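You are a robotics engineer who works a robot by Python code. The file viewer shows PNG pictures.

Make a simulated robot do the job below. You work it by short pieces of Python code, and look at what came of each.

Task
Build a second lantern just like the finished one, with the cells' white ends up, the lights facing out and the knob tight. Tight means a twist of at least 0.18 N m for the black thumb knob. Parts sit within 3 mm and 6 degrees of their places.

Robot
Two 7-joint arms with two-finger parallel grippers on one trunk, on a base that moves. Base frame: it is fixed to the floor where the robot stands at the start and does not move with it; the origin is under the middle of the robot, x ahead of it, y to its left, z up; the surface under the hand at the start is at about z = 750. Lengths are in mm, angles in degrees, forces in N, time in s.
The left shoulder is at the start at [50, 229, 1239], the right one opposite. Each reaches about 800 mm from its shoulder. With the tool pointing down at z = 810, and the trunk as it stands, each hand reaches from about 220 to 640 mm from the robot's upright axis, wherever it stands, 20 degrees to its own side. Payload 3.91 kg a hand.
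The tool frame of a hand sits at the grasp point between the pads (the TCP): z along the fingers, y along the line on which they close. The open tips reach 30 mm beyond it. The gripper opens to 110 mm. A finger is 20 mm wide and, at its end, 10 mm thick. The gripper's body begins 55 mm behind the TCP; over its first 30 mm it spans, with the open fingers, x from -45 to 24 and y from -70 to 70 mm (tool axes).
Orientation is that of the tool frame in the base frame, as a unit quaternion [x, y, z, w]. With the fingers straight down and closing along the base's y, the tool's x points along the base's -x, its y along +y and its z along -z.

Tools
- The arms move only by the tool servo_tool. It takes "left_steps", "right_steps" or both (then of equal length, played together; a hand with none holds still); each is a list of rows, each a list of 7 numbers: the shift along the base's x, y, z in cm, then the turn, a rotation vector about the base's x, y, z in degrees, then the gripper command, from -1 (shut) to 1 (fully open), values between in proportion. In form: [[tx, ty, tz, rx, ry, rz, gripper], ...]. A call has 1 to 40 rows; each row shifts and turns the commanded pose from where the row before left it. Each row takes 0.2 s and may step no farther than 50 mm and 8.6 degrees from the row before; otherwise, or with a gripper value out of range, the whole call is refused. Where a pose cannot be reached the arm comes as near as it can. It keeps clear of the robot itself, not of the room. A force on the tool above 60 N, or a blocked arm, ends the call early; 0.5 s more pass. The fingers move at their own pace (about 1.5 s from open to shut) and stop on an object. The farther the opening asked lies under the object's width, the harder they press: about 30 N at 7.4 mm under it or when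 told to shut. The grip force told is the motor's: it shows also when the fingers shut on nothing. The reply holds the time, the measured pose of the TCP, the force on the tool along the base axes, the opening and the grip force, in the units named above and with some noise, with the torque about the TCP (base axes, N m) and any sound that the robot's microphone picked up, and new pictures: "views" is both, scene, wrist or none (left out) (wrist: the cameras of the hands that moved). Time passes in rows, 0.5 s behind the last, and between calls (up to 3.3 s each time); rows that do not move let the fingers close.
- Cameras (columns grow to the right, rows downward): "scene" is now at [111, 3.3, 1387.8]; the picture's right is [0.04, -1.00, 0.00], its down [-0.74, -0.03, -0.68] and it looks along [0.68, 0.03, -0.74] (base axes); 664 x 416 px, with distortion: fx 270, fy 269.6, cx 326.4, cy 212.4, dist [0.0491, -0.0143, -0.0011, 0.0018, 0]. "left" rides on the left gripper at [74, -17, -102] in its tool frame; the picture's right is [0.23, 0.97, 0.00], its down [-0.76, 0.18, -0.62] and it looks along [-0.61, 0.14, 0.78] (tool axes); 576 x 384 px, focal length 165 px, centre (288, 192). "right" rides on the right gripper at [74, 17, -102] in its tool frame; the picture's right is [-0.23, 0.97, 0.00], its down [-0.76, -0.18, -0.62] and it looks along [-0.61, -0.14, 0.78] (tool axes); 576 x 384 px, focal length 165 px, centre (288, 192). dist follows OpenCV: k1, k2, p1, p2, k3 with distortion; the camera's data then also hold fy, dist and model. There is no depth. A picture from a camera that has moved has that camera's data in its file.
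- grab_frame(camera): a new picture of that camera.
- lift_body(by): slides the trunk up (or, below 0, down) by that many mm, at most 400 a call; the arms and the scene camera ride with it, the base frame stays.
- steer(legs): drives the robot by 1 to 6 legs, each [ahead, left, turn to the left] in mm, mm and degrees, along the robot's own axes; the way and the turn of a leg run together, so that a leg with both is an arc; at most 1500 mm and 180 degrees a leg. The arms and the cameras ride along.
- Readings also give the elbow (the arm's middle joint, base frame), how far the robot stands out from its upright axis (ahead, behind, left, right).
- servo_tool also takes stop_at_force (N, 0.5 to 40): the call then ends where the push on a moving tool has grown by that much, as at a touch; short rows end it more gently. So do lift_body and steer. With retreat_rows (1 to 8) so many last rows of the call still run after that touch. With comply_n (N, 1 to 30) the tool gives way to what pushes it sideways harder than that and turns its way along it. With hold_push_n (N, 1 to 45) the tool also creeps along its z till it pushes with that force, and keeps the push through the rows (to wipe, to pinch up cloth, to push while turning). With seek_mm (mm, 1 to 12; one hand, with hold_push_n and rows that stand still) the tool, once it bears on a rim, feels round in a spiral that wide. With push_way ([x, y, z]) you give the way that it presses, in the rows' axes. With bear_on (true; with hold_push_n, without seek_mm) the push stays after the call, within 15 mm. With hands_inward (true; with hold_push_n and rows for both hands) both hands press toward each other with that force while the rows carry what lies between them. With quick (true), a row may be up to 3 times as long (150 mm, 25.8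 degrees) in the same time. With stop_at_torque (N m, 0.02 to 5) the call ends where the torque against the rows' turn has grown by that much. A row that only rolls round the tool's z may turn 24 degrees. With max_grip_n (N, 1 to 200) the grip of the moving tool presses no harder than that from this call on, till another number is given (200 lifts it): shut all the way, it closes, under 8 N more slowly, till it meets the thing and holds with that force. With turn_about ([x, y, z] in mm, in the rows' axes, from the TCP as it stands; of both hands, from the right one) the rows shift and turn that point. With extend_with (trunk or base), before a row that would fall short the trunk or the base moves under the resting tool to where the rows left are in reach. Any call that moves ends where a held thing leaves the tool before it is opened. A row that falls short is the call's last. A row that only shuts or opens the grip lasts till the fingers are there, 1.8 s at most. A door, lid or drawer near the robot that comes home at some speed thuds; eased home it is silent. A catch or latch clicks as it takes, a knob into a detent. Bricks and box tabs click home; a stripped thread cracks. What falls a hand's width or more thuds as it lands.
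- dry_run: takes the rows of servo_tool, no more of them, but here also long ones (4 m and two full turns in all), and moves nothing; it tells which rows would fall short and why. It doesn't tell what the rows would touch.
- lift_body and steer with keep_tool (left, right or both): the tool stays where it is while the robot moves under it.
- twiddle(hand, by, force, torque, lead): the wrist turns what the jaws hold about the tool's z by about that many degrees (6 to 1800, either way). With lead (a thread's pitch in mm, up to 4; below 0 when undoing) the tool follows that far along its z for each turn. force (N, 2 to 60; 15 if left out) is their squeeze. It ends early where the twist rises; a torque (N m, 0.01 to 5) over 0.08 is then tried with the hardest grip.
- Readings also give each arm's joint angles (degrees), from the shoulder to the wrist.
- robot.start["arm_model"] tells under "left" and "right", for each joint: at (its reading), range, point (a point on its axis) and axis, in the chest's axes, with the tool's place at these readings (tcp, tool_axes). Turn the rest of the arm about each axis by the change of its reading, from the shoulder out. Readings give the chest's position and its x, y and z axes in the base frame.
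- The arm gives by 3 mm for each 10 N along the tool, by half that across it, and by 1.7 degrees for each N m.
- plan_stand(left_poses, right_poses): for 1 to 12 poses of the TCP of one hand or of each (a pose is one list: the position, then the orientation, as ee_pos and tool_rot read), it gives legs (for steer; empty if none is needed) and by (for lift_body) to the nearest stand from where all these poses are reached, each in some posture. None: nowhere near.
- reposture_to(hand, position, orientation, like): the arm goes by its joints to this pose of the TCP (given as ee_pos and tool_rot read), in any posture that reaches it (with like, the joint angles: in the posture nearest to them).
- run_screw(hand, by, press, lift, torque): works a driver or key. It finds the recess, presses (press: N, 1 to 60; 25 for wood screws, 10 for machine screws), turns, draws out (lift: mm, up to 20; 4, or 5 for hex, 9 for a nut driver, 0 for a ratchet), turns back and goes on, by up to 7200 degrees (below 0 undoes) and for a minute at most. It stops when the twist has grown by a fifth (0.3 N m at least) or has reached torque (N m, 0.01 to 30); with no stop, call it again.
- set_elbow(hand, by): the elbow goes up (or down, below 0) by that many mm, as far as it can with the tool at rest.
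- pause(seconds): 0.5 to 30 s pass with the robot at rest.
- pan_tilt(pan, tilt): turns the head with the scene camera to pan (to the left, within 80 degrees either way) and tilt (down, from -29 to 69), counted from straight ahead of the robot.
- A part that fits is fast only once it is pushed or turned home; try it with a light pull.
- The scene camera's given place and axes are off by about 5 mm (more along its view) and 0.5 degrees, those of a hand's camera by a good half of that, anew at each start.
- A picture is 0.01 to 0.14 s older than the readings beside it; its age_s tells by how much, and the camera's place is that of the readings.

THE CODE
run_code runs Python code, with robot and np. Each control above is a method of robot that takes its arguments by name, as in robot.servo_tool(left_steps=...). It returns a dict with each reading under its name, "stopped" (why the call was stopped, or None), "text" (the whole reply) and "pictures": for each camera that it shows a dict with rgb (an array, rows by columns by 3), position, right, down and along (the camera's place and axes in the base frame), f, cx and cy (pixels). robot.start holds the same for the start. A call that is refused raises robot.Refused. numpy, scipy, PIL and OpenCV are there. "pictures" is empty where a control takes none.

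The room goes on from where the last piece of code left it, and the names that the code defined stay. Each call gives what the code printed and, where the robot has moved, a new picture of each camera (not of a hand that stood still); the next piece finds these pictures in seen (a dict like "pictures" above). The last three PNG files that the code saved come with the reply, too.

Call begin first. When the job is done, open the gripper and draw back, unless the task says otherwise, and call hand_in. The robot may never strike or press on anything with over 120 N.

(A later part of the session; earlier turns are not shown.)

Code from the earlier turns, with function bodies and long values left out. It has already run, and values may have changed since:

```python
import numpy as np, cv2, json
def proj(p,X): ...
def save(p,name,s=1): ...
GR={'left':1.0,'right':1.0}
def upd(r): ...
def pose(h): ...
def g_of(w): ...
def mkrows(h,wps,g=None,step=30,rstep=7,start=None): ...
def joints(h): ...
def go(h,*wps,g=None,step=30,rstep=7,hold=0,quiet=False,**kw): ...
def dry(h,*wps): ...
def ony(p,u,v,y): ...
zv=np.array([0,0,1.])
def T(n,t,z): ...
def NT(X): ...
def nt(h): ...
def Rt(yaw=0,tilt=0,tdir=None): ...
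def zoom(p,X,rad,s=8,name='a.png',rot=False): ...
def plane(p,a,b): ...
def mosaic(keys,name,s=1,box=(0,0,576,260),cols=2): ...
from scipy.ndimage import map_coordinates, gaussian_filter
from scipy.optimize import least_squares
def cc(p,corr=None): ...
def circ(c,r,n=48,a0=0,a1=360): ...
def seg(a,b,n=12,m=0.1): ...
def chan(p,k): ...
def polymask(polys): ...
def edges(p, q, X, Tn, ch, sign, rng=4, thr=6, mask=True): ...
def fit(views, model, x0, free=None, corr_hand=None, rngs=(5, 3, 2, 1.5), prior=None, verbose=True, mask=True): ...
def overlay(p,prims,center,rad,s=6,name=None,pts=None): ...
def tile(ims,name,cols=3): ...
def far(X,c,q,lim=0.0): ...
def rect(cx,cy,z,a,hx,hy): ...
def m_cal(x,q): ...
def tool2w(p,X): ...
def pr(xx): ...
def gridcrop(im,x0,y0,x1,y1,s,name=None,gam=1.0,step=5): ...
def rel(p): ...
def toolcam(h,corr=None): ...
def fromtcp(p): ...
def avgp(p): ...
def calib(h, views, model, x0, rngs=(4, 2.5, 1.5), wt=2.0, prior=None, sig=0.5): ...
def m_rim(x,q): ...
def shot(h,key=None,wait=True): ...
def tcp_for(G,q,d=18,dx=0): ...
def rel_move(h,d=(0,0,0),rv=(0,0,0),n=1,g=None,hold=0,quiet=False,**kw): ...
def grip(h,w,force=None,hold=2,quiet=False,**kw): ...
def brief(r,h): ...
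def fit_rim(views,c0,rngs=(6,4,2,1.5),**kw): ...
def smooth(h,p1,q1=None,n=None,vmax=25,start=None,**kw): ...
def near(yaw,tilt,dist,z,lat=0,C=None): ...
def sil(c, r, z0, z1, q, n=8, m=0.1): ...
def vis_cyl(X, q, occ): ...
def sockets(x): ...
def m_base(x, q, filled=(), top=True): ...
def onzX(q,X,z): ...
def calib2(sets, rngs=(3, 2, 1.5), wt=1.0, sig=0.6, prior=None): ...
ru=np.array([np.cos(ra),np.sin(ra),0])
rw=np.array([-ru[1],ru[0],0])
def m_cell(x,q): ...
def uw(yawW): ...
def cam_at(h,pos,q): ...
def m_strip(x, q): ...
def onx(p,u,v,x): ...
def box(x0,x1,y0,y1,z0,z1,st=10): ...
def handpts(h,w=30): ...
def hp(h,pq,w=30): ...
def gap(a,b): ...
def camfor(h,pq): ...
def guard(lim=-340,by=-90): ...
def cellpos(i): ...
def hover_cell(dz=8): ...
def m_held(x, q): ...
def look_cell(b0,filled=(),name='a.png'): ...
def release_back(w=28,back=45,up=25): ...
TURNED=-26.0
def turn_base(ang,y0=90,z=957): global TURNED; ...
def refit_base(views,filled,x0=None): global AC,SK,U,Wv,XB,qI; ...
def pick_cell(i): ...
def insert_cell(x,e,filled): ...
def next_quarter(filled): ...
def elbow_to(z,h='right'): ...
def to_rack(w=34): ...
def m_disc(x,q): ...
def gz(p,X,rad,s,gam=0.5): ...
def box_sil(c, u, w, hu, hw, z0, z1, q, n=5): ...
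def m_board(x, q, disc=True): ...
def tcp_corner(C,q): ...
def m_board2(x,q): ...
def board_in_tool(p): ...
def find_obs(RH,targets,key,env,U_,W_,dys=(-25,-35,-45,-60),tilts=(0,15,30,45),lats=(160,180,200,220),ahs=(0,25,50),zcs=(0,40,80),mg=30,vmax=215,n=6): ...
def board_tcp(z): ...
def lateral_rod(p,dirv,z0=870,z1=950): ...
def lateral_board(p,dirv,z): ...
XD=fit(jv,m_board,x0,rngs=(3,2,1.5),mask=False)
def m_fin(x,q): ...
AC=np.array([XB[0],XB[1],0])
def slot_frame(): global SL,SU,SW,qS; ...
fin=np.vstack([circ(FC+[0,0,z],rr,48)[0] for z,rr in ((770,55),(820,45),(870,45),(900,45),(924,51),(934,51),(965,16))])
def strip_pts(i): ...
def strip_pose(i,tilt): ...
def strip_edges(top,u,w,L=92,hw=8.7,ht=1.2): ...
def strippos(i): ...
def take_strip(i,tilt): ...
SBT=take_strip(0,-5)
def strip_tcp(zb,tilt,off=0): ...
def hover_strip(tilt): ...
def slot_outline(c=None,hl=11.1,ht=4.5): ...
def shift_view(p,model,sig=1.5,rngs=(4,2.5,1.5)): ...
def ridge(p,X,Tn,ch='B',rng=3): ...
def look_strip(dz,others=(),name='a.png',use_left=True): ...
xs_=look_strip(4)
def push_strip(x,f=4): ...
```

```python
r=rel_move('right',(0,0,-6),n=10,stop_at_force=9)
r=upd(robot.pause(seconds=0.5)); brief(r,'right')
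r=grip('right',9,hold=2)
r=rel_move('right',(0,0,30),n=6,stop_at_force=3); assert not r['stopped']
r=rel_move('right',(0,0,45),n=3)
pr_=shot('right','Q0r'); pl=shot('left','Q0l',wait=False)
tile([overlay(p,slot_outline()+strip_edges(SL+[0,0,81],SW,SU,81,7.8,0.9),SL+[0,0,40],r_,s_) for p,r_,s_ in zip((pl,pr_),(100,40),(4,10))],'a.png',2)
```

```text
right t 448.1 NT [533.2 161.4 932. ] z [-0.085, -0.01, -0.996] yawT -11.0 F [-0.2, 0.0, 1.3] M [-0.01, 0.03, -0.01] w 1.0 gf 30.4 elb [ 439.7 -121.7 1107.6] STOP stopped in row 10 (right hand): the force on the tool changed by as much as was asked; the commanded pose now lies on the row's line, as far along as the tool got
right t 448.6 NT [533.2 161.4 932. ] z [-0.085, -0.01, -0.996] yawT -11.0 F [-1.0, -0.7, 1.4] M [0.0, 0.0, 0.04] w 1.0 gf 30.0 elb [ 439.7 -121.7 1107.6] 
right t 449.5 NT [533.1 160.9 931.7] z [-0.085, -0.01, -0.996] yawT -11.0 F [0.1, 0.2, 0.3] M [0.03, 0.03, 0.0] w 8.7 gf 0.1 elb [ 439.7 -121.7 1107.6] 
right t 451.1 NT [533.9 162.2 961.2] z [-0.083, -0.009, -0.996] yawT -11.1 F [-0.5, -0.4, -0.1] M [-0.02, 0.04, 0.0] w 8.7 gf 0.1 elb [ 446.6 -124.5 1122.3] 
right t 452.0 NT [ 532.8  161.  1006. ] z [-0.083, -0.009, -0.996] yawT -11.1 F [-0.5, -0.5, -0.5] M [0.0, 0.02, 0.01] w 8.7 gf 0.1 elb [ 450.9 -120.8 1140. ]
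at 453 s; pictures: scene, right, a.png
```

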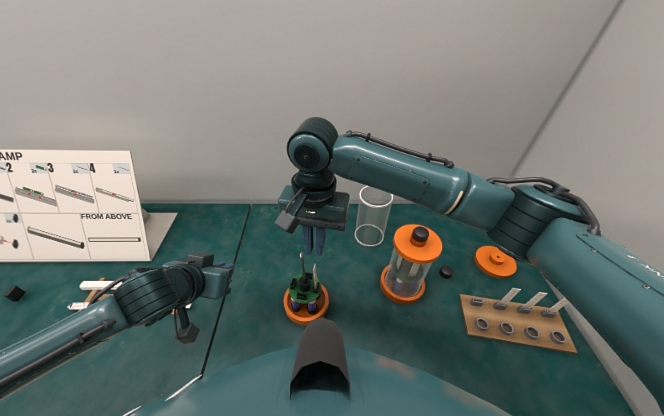

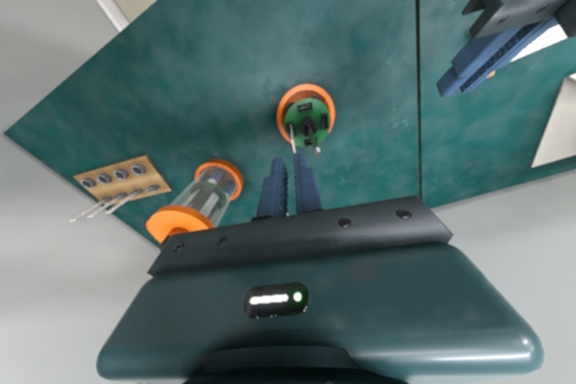

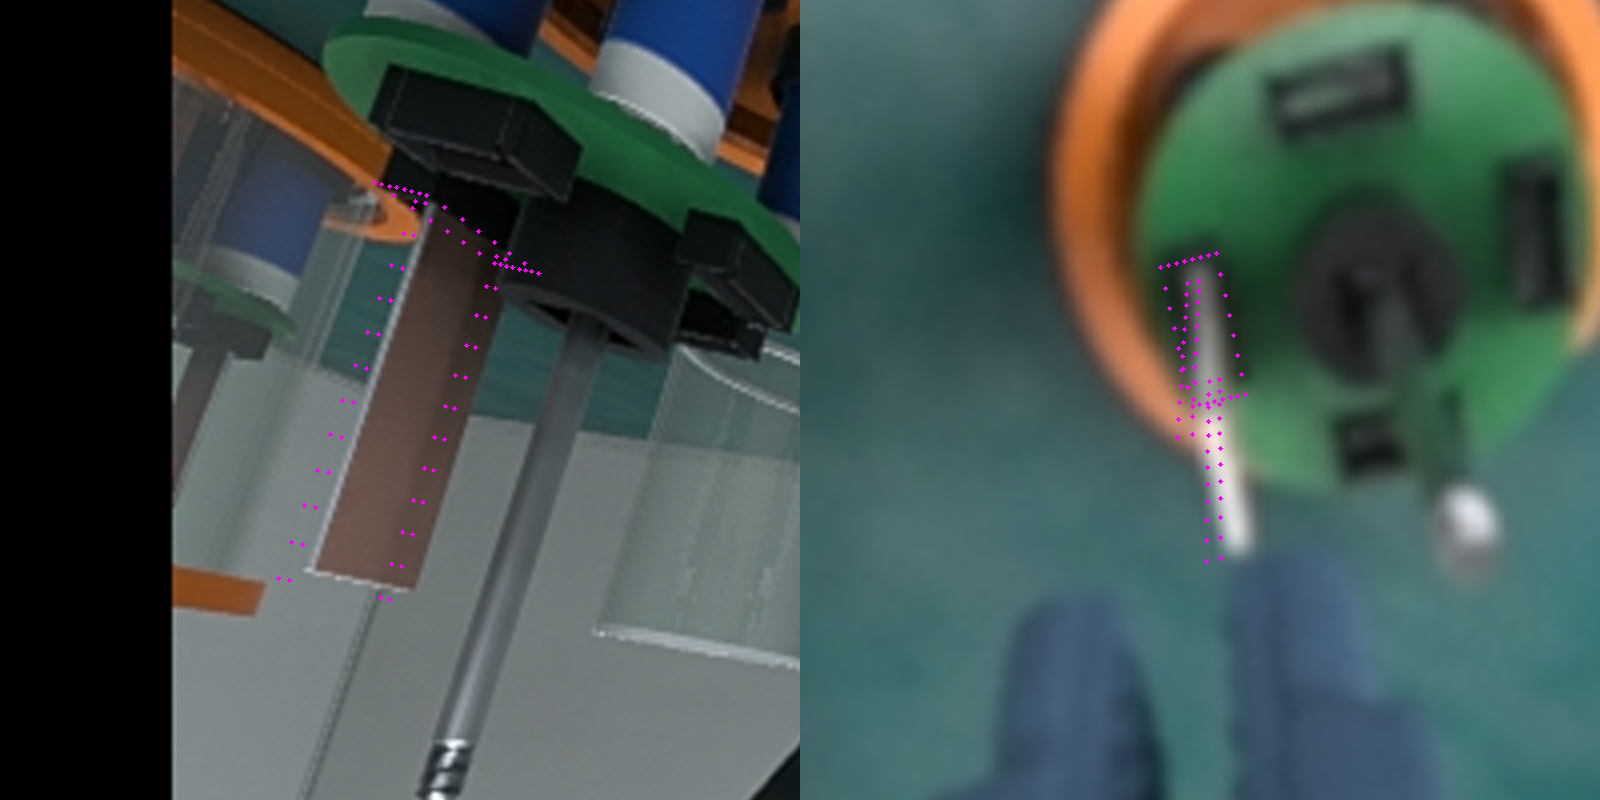

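```python
def turn_base(ang,y0=0,z=963):
    global TURNED
    r=go('right',(AC+[0,0,1008],Rt(y0,0)),g=g_of(22),hold=1,quiet=True)
    r=go('right',(AC+[0,0,z],Rt(y0,0)),step=10,hold=1,stop_at_force=4)
    assert not r['stopped']
    r=grip('right',0,force=200,hold=1,quiet=True); assert 4<r['right_grip_width']<7
    r=rel_move('right',(0,0,5),n=2,hold=1)
    n=int(np.ceil(abs(ang)/7*1.5)); s=np.diff((1-np.cos(np.linspace(0,np.pi,n+1)))/2)
    r=upd(robot.servo_tool(right_steps=[[0,0,0,0,0,float(ang*k),-1] for k in s]+[[0,0,0,0,0,0,-1]])); brief(r,'right')
    r=rel_move('right',(0,0,-5),n=5,hold=1)
    r=grip('right',22,hold=1,quiet=True)
    r=rel_move('right',(0,0,50),n=4,quiet=True); TURNED+=ang
    return r
def strip_occ(js): return [(AC,4,850,965)]+[(AC+uw(XD[3]+90*j)[0]*26+uw(XD[3]+90*j)[1]*k,3.5,840,925) for j in js for k in (-7,-3,0,3,7)]
def refit_board(js):
    global XD,AC
    pr_=shot('right'); pl=shot('left',wait=False); occ=strip_occ(js)
    def bm(x,q): return [m[:5]+((m[5] if len(m)>5 else True)&vis_cyl(m[0],q,occ),) for m in m_board(x,q)]
    x=fit([pl,pr_],bm,XD,free=[0,1,3],rngs=(7,4,2.5,1.5),mask=False); print('board',x[:4],x[:4]-XD[:4]); XD=x; AC=np.array([XD[0],XD[1],0]); slot_frame()
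    tile([overlay(p,bm(XD,cc(p)),AC+[0,0,850],r_,s_) for p,r_,s_ in zip((pl,pr_),(100,40),(4,10))],'c.png',2)
r=turn_base(90)
refit_board((0,))
```

```text
right t 455.5 NT [536.2 187.6 962.3] z [0.003, -0.004, -1.0] yawT -0.2 F [0.0, -0.3, 0.5] M [0.0, 0.02, 0.02] w 21.5 gf 0.1 elb [ 451.3 -100.7 1130.1] 
right t 457.5 NT [537.8 186.  963.9] z [-0.005, -0.009, -1.0] yawT -0.3 F [0.6, -1.1, -9.3] M [-0.02, 0.02, 0.02] w 5.8 gf 29.7 elb [ 449.4  -97.8 1132.7] 
right t 461.7 NT [538.  186.9 964.4] z [-0.0, -0.007, -1.0] yawT 90.1 F [0.0, 0.2, -9.3] M [0.03, 0.01, -0.02] w 5.8 gf 30.0 elb [ 460.7 -103.2 1155.5] 
right t 463.0 NT [537.2 188.4 962.6] z [0.003, -0.007, -1.0] yawT 90.0 F [0.0, 0.5, -1.8] M [-0.05, 0.06, -0.04] w 5.8 gf 30.2 elb [ 459.3 -100.5 1156.5] 
n/med: [(106, 0.36), (151, 0.23)]
board [449.43 350.6  830.25   7.83] [0.   1.78 0.   0.34]
at 466 s; pictures: scene, right, c.png
```

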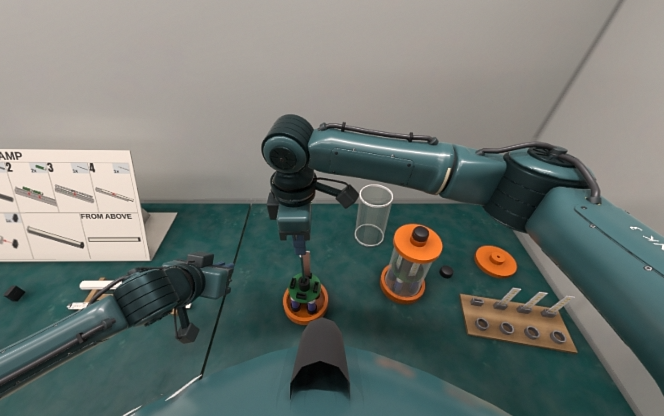

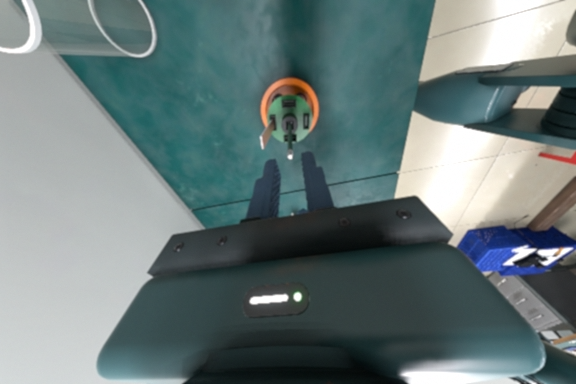

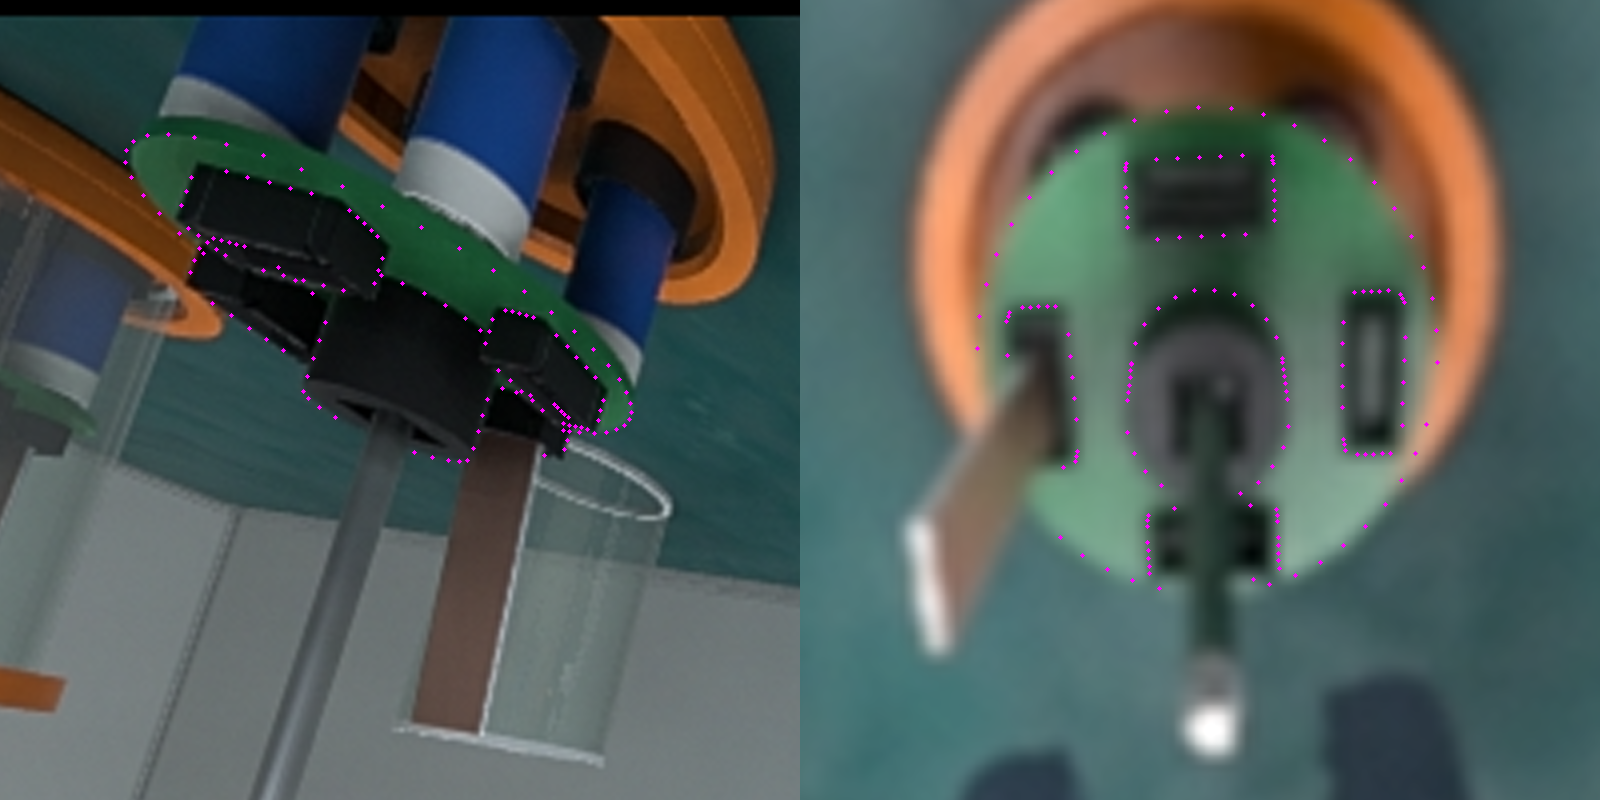

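```python
def fetch_strip(i,tilt):
    global SBT
    r=go('right',(T(480,150,1015),Rt(20,5)),(T(420,40,950),Rt(-5,22)),g=g_of(18),quiet=True); assert not r['stopped']; elbow_to(1010)
    r=go('right',(T(420,-60,925),Rt(-25,22)),quiet=True); elbow_to(1000)
    r=go('right',(T(430,-160,915),Rt(-50,20)),quiet=True); elbow_to(1000)
    tp_,qK=strip_pose(i,tilt)
    W=[(T(470,-235,910),Rt(-85,max(tilt,10))),(tp_+[0,0,45],qK),(tp_+[0,0,28],qK)]
    gs=[round(gap(hp('right',w,18),fin)) for w in W]; print('gaps',gs,'wall',NT(hp('right',W[-1],18))[:,1].min()); assert min(gs)>25
    for w in W:
        r=go('right',w,step=25,hold=1); assert not r['stopped']; guard(-340,-40)
    p=shot('right','M0')
    overlay(p,strip_edges(strippos(i),ru,rw,78,7.9,0.9),strippos(i)-[0,0,20],35,10,'b.png')
    SBT=take_strip(i,tilt)
fetch_strip(1,0)
```

```text
elbow [ 315.9 -230.  1008.7] None
elbow [ 221.5 -282.2  999.3] None
elbow [ 167.5 -293.2 1003.9] None
gaps [69, 92, 83] wall -339.0
right t 475.9 NT [ 471.3 -236.8  910.1] z [0.067, -0.163, -0.984] yawT -85.4 F [0.1, -0.9, -0.3] M [0.05, 0.03, 0.0] w 17.7 gf 0.0 elb [ 199.4 -322.1 1040.9] 
right t 477.1 NT [ 526.3 -279.5  902.8] z [-0.002, 0.001, -1.0] yawT -99.2 F [-0.2, -0.1, -0.1] M [-0.01, 0.03, -0.02] w 17.7 gf 0.1 elb [ 233.3 -318.5 1041. ] 
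right t 477.6 NT [ 525.5 -279.9  885.6] z [-0.002, 0.004, -1.0] yawT -99.8 F [-0.3, -0.5, -0.3] M [0.0, 0.02, 0.01] w 17.7 gf 0.1 elb [ 227.4 -315.  1038.2] 
right t 479.8 NT [ 527.1 -280.   857.7] z [0.003, -0.005, -1.0] yawT -99.8 F [0.1, 0.0, -0.2] M [0.02, 0.04, 0.01] w 17.7 gf 0.1 elb [ 228.9 -306.3 1030.9] 
right t 481.3 NT [ 526.9 -280.   857.6] z [0.0, -0.006, -1.0] yawT -99.8 F [-0.1, -0.2, 0.0] M [0.01, 0.05, 0.01] w 1.6 gf 30.0 elb [ 228.9 -306.3 1030.9] 
right t 483.7 NT [ 527.5 -280.4  878.5] z [0.003, -0.005, -1.0] yawT -99.8 F [-0.3, -0.4, 0.5] M [-0.03, 0.0, -0.05] w 1.6 gf 30.1 elb [ 229.2 -310.5 1034.9] 
right t 484.5 NT [ 526.9 -280.8  895.4] z [0.003, -0.003, -1.0] yawT -99.8 F [0.6, -0.1, 0.6] M [-0.02, 0.04, -0.01] w 1.6 gf 29.5 elb [ 233.5 -313.5 1041.4]
at 485 s; pictures: scene, right, b.png, a.png
```

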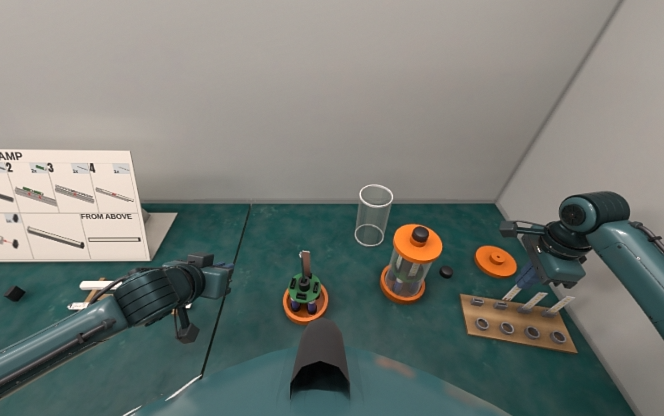

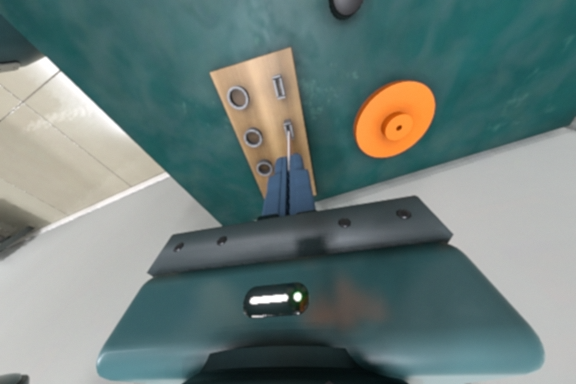

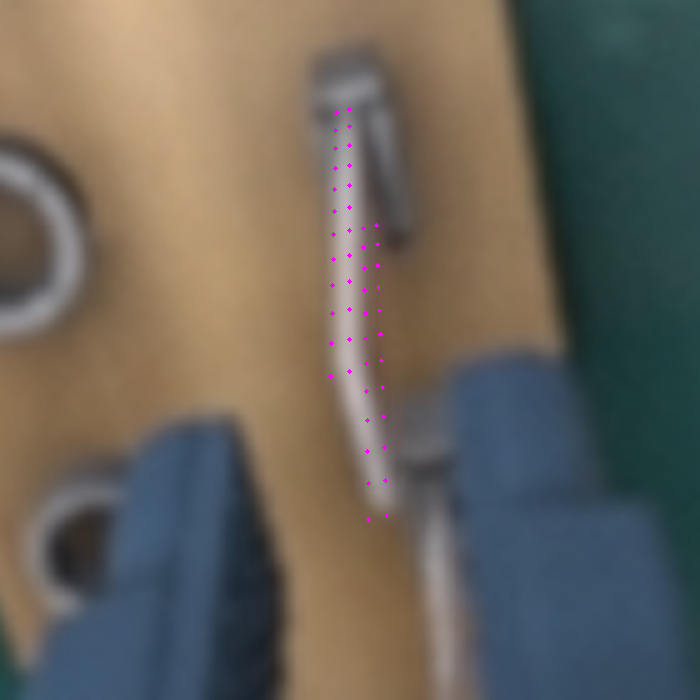

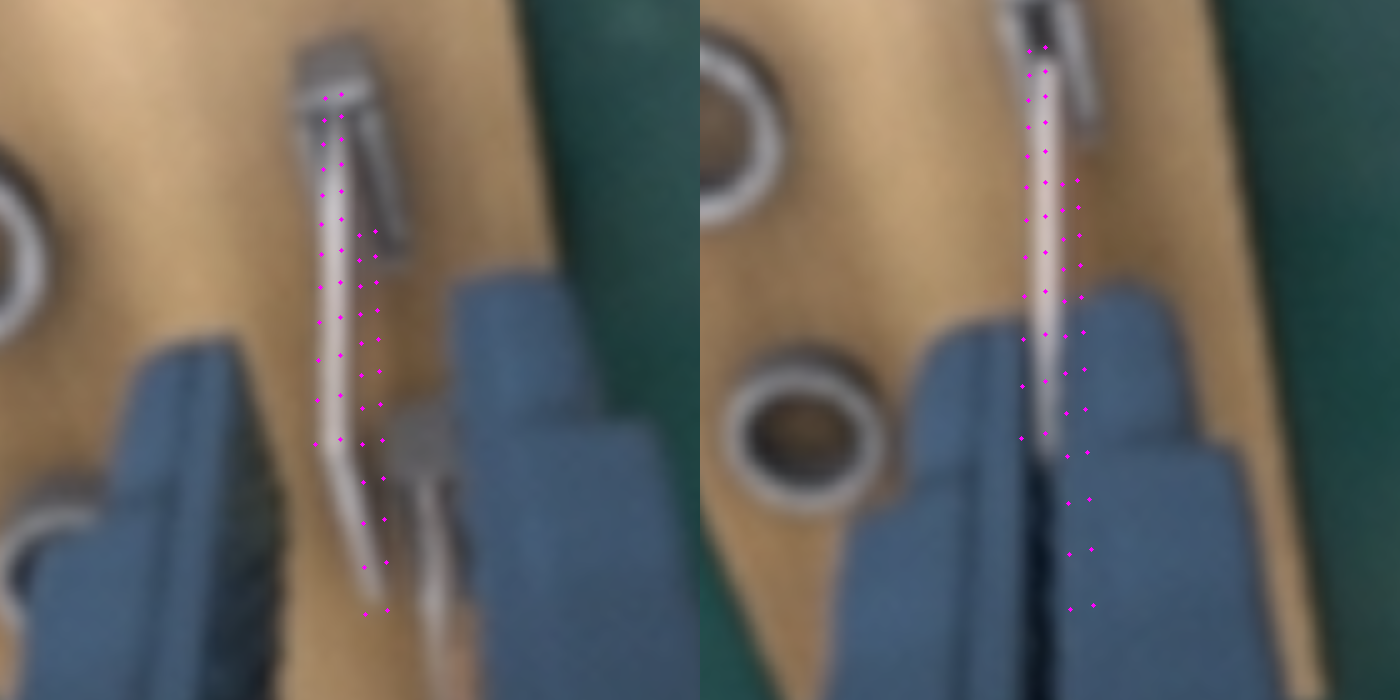

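```python
def align_strip(tilt,others):
    r=hover_strip(tilt); assert not r['stopped']
    x=look_strip(8,others,'b.png'); assert abs(x[0])<4 and abs(x[1])<4 and 4<x[2]<13
    r=rel_move('right',-SU*x[0]*0.8-SW*x[1]*0.8+[0,0,4-x[2]],n=3,hold=1,quiet=True)
    return look_strip(4,others)
xs_=align_strip(0,(0,))
```

```text
right t 492.6 NT [530.4 163.  951.4] z [-0.002, 0.004, -1.0] yawT -10.6 F [1.0, 0.2, -0.5] M [-0.01, -0.01, -0.01] w 1.6 gf 30.2 elb [ 443.  -122.1 1113.5] 
n/med: [(39, 0.04)]
shifts [ 0.15  0.21 -0.03] [-0.54 -0.51 -1.7 ] strip bottom: along -0.67 radial(in) 1.86 z 8.83 hw 7.90 lean 0.42 -0.29
n/med: [(38, 0.03)]
shifts [ 0.29  0.12 -0.14] [-0.55 -0.07 -0.04] strip bottom: along -1.42 radial(in) 0.02 z 4.80 hw 7.88 lean 0.54 -0.23
at 495 s; pictures: scene, right, b.png, a.png
```

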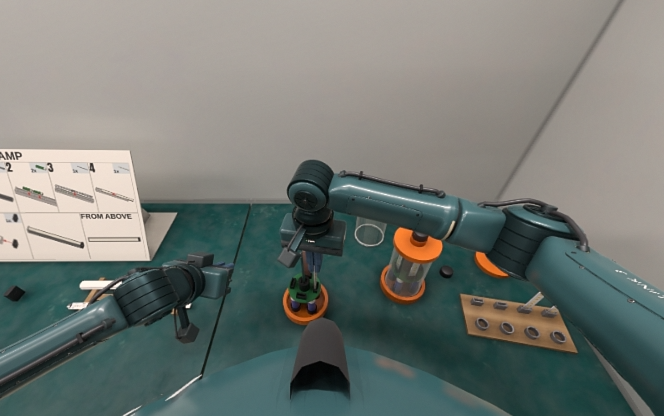

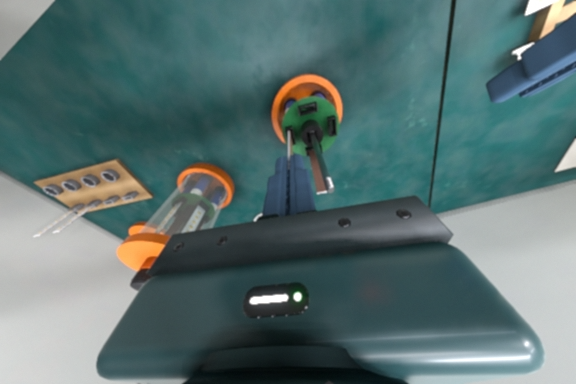

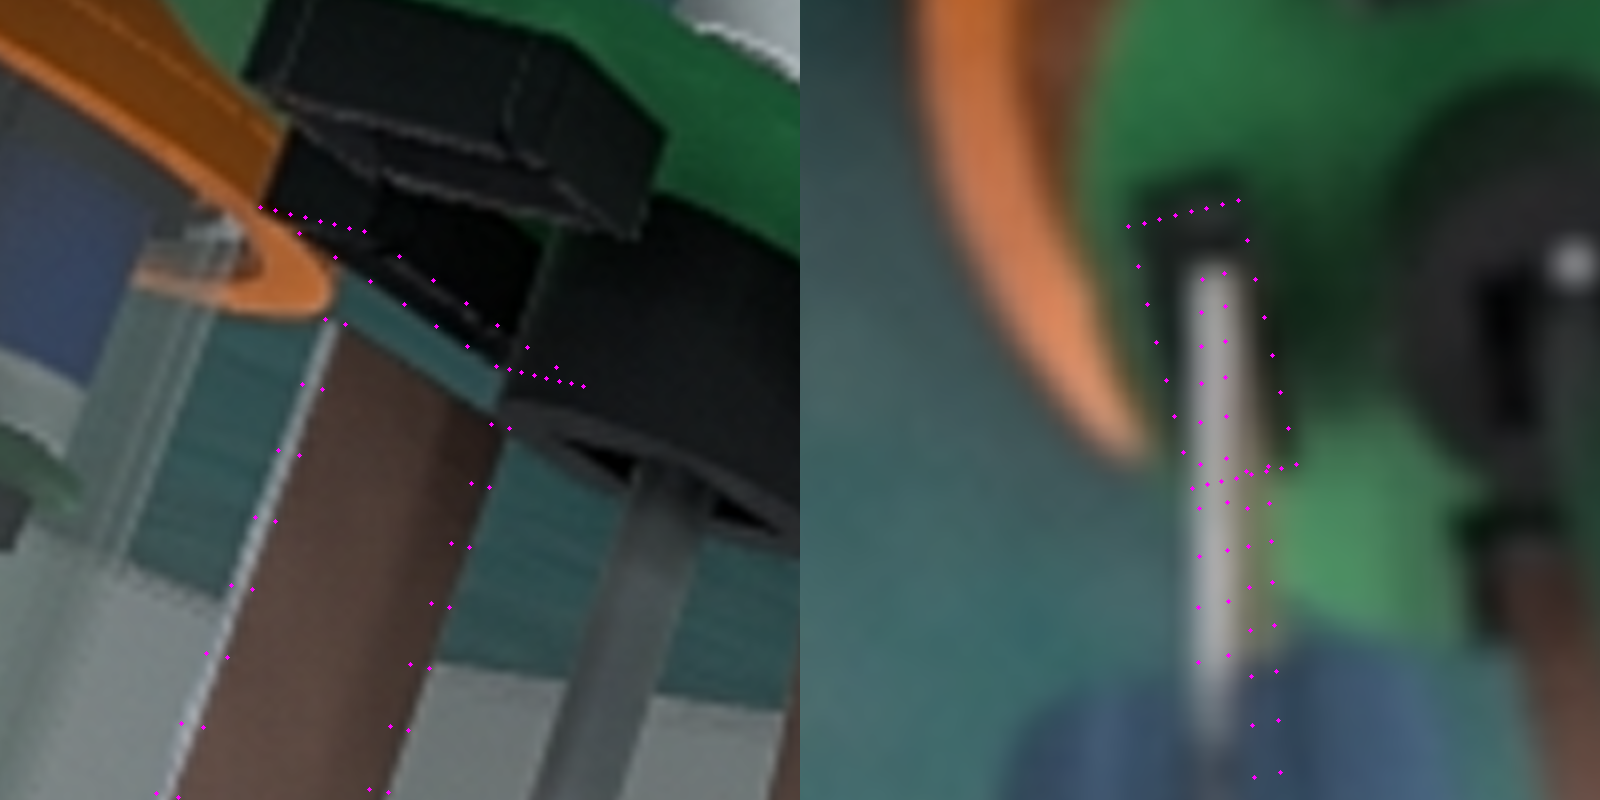

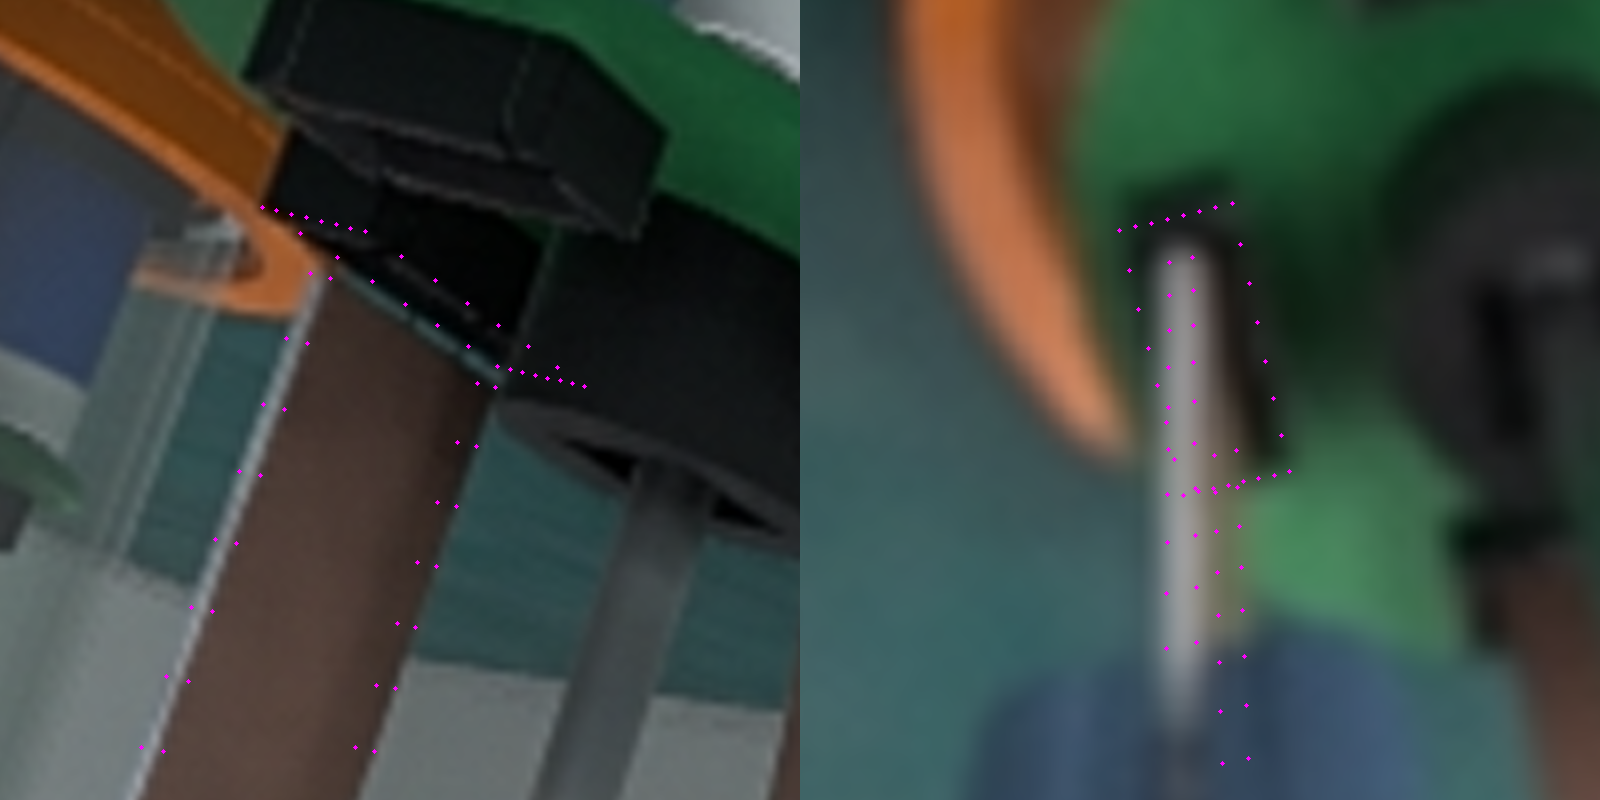

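```python
def finish_strip():
    r=rel_move('right',(0,0,-6),n=10,stop_at_force=9); z=r['right_ee_pos'][2]
    r=grip('right',9,hold=2,quiet=True)
    r=rel_move('right',(0,0,30),n=6,stop_at_force=3,quiet=True); assert not r['stopped']
    r=rel_move('right',(0,0,45),n=3)
    pr_=shot('right'); pl=shot('left',wait=False)
    tile([overlay(p,slot_outline()+strip_edges(SL+[0,0,79],SW,SU,79,7.8,0.9),SL+[0,0,40],r_,s_) for p,r_,s_ in zip((pl,pr_),(100,40),(4,10))],'a.png',2)
dep=push_strip(xs_)
if dep>8: finish_strip()
```

```text
right t 499.2 NT [532.3 161.9 932. ] z [-0.002, 0.002, -1.0] yawT -10.5 F [0.0, -0.7, 0.7] M [-0.04, 0.0, -0.01] w 1.6 gf 30.2 elb [ 439.8 -125.  1106.6] STOP stopped in row 20 (right hand): the force on the tool changed by as much as was asked; the commanded pose now lies on the row's line, as far along as the tool got
right t 499.7 NT [532.4 161.8 932. ] z [-0.002, 0.002, -1.0] yawT -10.5 F [0.0, -0.6, 0.8] M [0.01, -0.02, 0.02] w 1.6 gf 30.2 elb [ 439.8 -125.  1106.6] 
depth in slot 11.200621127410045
right t 502.3 NT [532.6 162.2 931.8] z [-0.002, 0.002, -1.0] yawT -10.5 F [-0.5, 0.8, 0.8] M [0.0, 0.0, 0.03] w 1.6 gf 29.9 elb [ 439.2 -123.7 1107.9] STOP stopped in row 10 (right hand): the force on the tool changed by as much as was asked; the commanded pose now lies on the row's line, as far along as the tool got
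right t 505.9 NT [ 532.1  162.8 1005.9] z [-0.002, 0.002, -1.0] yawT -10.5 F [0.7, 0.2, -0.9] M [0.01, -0.01, 0.01] w 8.8 gf 0.1 elb [ 452.1 -123.5 1136.6]
at 506 s; pictures: scene, right, b.png, a.png
```

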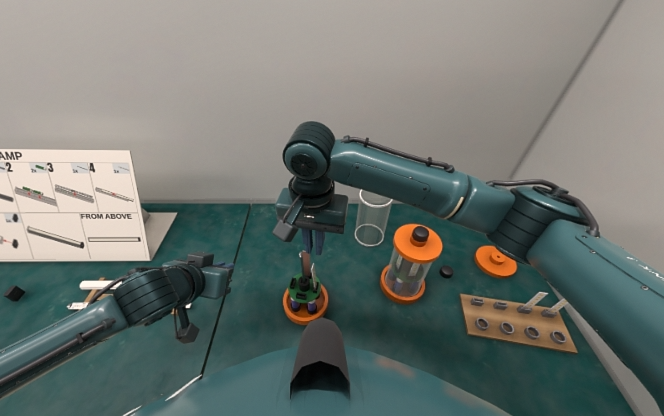

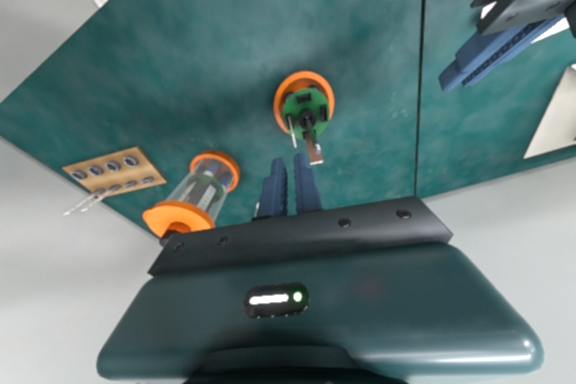

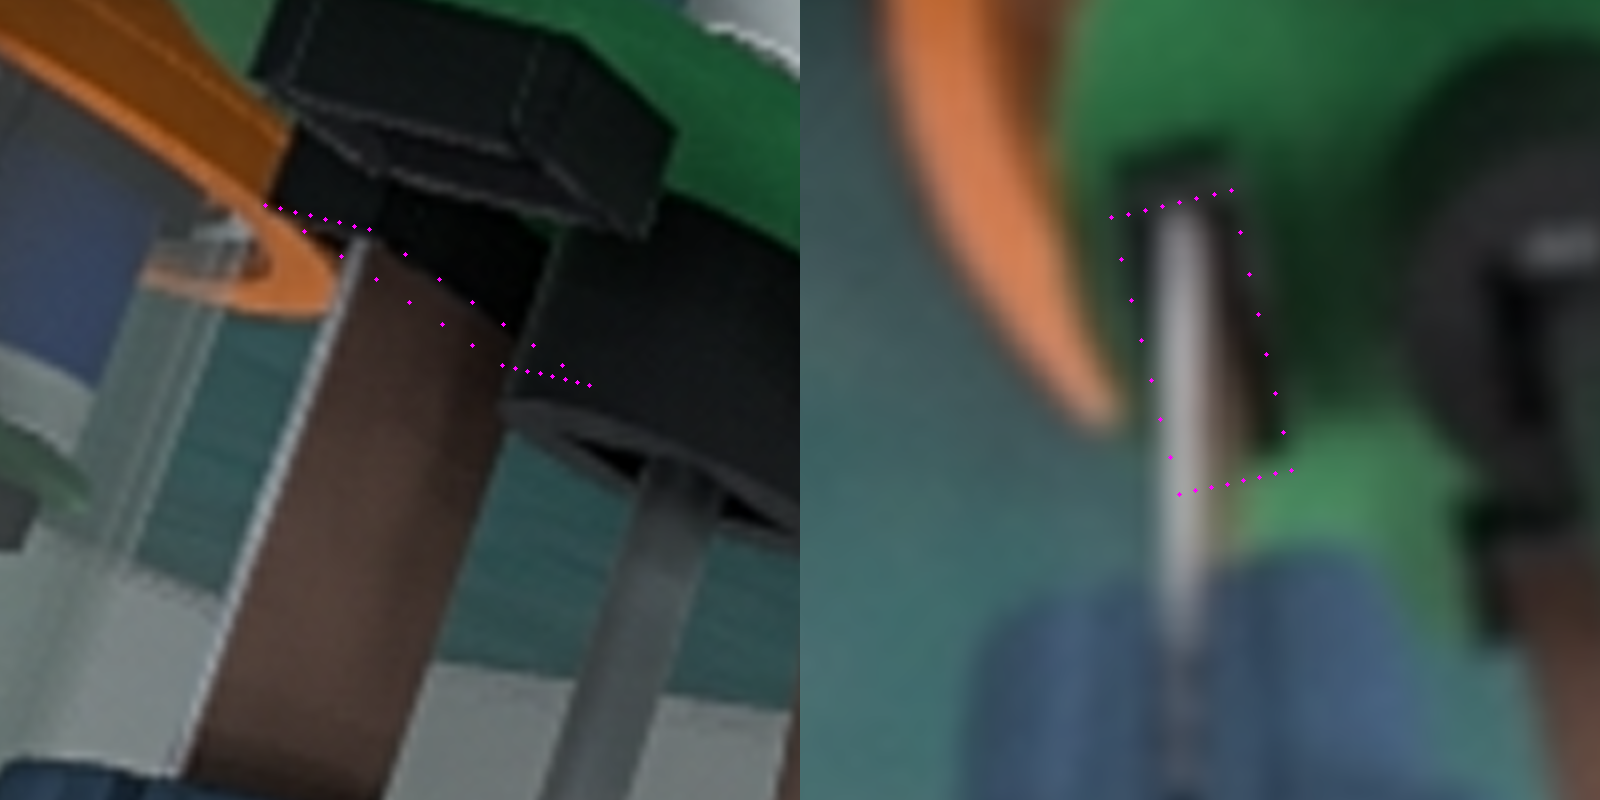

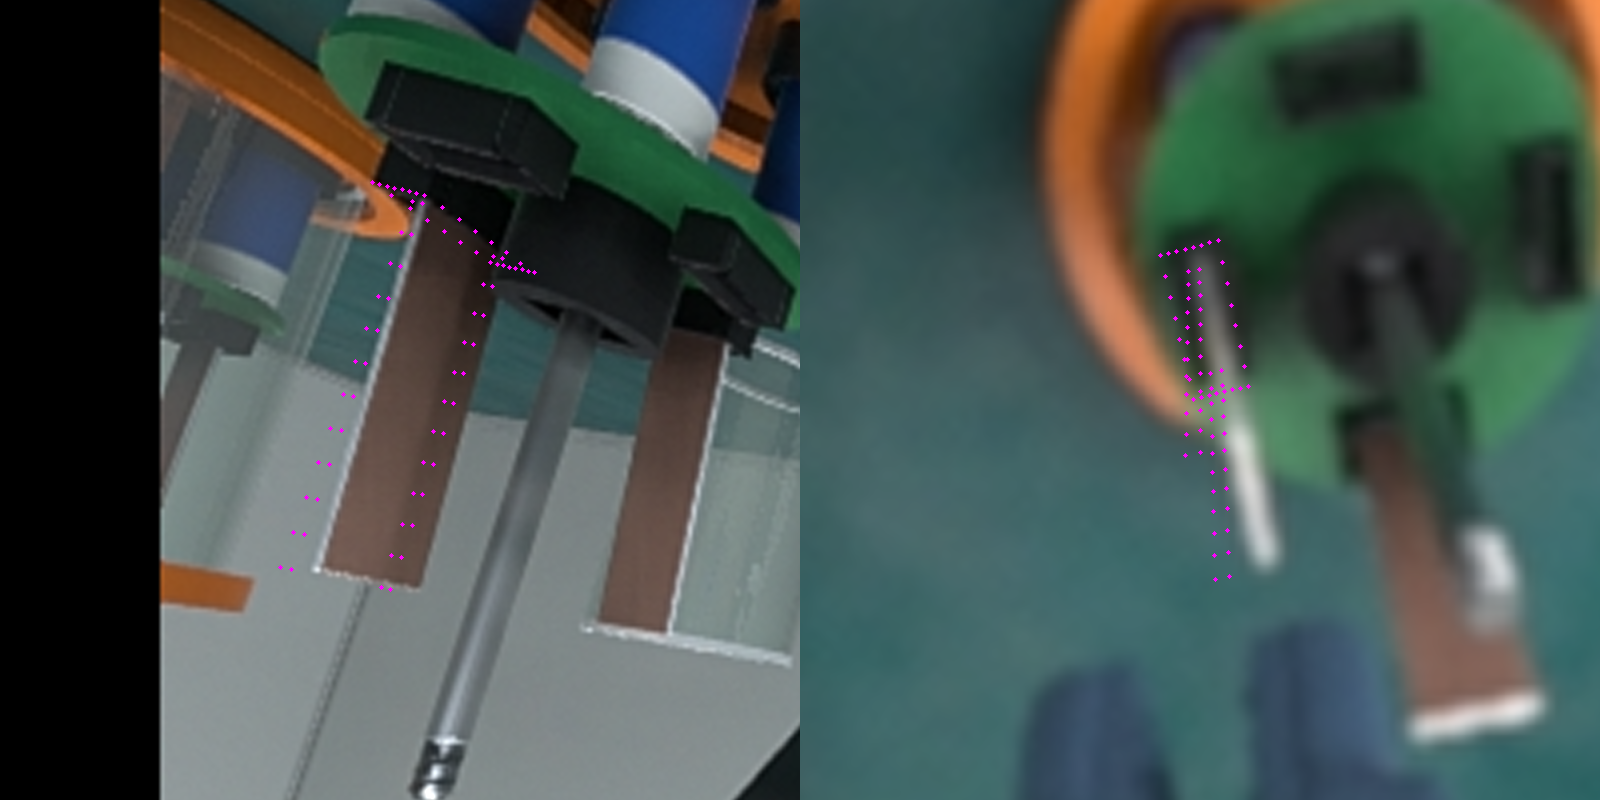

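```python
r=turn_base(90)
refit_board((0,1))
fetch_strip(2,5)
```

```text
right t 509.4 NT [537.4 187.7 963.8] z [-0.001, 0.004, -1.0] yawT 0.2 F [1.0, -1.0, 0.6] M [0.01, 0.04, 0.01] w 21.3 gf 0.0 elb [ 448.9 -102.  1128.3] 
right t 511.1 NT [537.5 189.4 963.5] z [-0.001, 0.004, -1.0] yawT 0.5 F [0.1, 0.6, -8.6] M [0.04, 0.01, 0.01] w 5.8 gf 29.8 elb [ 448.9 -102.  1128.3] 
right t 515.5 NT [539.2 188.5 966.1] z [-0.0, 0.003, -1.0] yawT 90.4 F [-0.4, 0.3, -8.6] M [-0.04, 0.03, -0.01] w 5.8 gf 29.9 elb [ 456.2 -101.3 1157.3] 
right t 516.7 NT [538.9 187.9 963.6] z [-0.0, 0.003, -1.0] yawT 90.4 F [1.1, -0.2, 0.6] M [-0.01, -0.02, -0.01] w 5.8 gf 29.9 elb [ 457.9 -103.  1152.4] 
n/med: [(87, 0.25), (141, 0.26)]
board [450.64 349.85 830.25   7.2 ] [ 1.21 -0.75  0.   -0.63]
elbow [ 320.8 -232.7 1017.3] None
elbow [ 223.3 -281.2 1000.9] None
elbow [ 166.1 -291.2 1004.2] None
gaps [69, 125, 119] wall -381.0
right t 529.7 NT [ 471.3 -233.8  912. ] z [0.07, -0.158, -0.985] yawT -85.1 F [-0.4, -0.6, 0.0] M [0.0, 0.01, 0.01] w 17.8 gf 0.0 elb [ 198.  -322.1 1032.6] 
right t 531.1 NT [ 516.2 -328.6  903.5] z [0.017, -0.082, -0.996] yawT -99.4 F [0.3, -0.5, 0.1] M [-0.01, 0.04, 0.03] w 17.8 gf 0.1 elb [ 222.  -331.1 1055.6] 
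right t 531.7 NT [ 519.3 -331.1  884.4] z [0.012, -0.094, -0.996] yawT -99.5 F [0.3, 0.0, -0.4] M [-0.01, 0.0, 0.0] w 17.8 gf 0.0 elb [ 226.  -326.8 1049.7] 
right t 533.7 NT [ 518.9 -329.2  858.7] z [0.016, -0.082, -0.996] yawT -99.9 F [0.6, 0.0, -0.2] M [-0.03, -0.02, 0.04] w 17.8 gf 0.2 elb [ 216.7 -321.7 1040.4] 
right t 535.4 NT [ 518.7 -329.   858.8] z [0.016, -0.082, -0.996] yawT -99.9 F [-0.1, 0.4, -0.2] M [-0.01, 0.0, 0.0] w 1.2 gf 29.4 elb [ 216.7 -321.7 1040.4] 
right t 537.7 NT [ 517.9 -329.7  879.3] z [0.016, -0.082, -0.996] yawT -99.9 F [0.6, 0.6, 0.0] M [0.0, -0.01, 0.03] w 1.2 gf 29.7 elb [ 219.6 -328.2 1046.3] 
right t 538.6 NT [ 518.  -328.8  896.1] z [0.016, -0.082, -0.996] yawT -99.9 F [0.4, 0.2, -0.3] M [-0.02, 0.02, -0.01] w 1.2 gf 29.7 elb [ 220.  -331.7 1058.4]
at 539 s; pictures: scene, right, c.png, b.png, a.png
```

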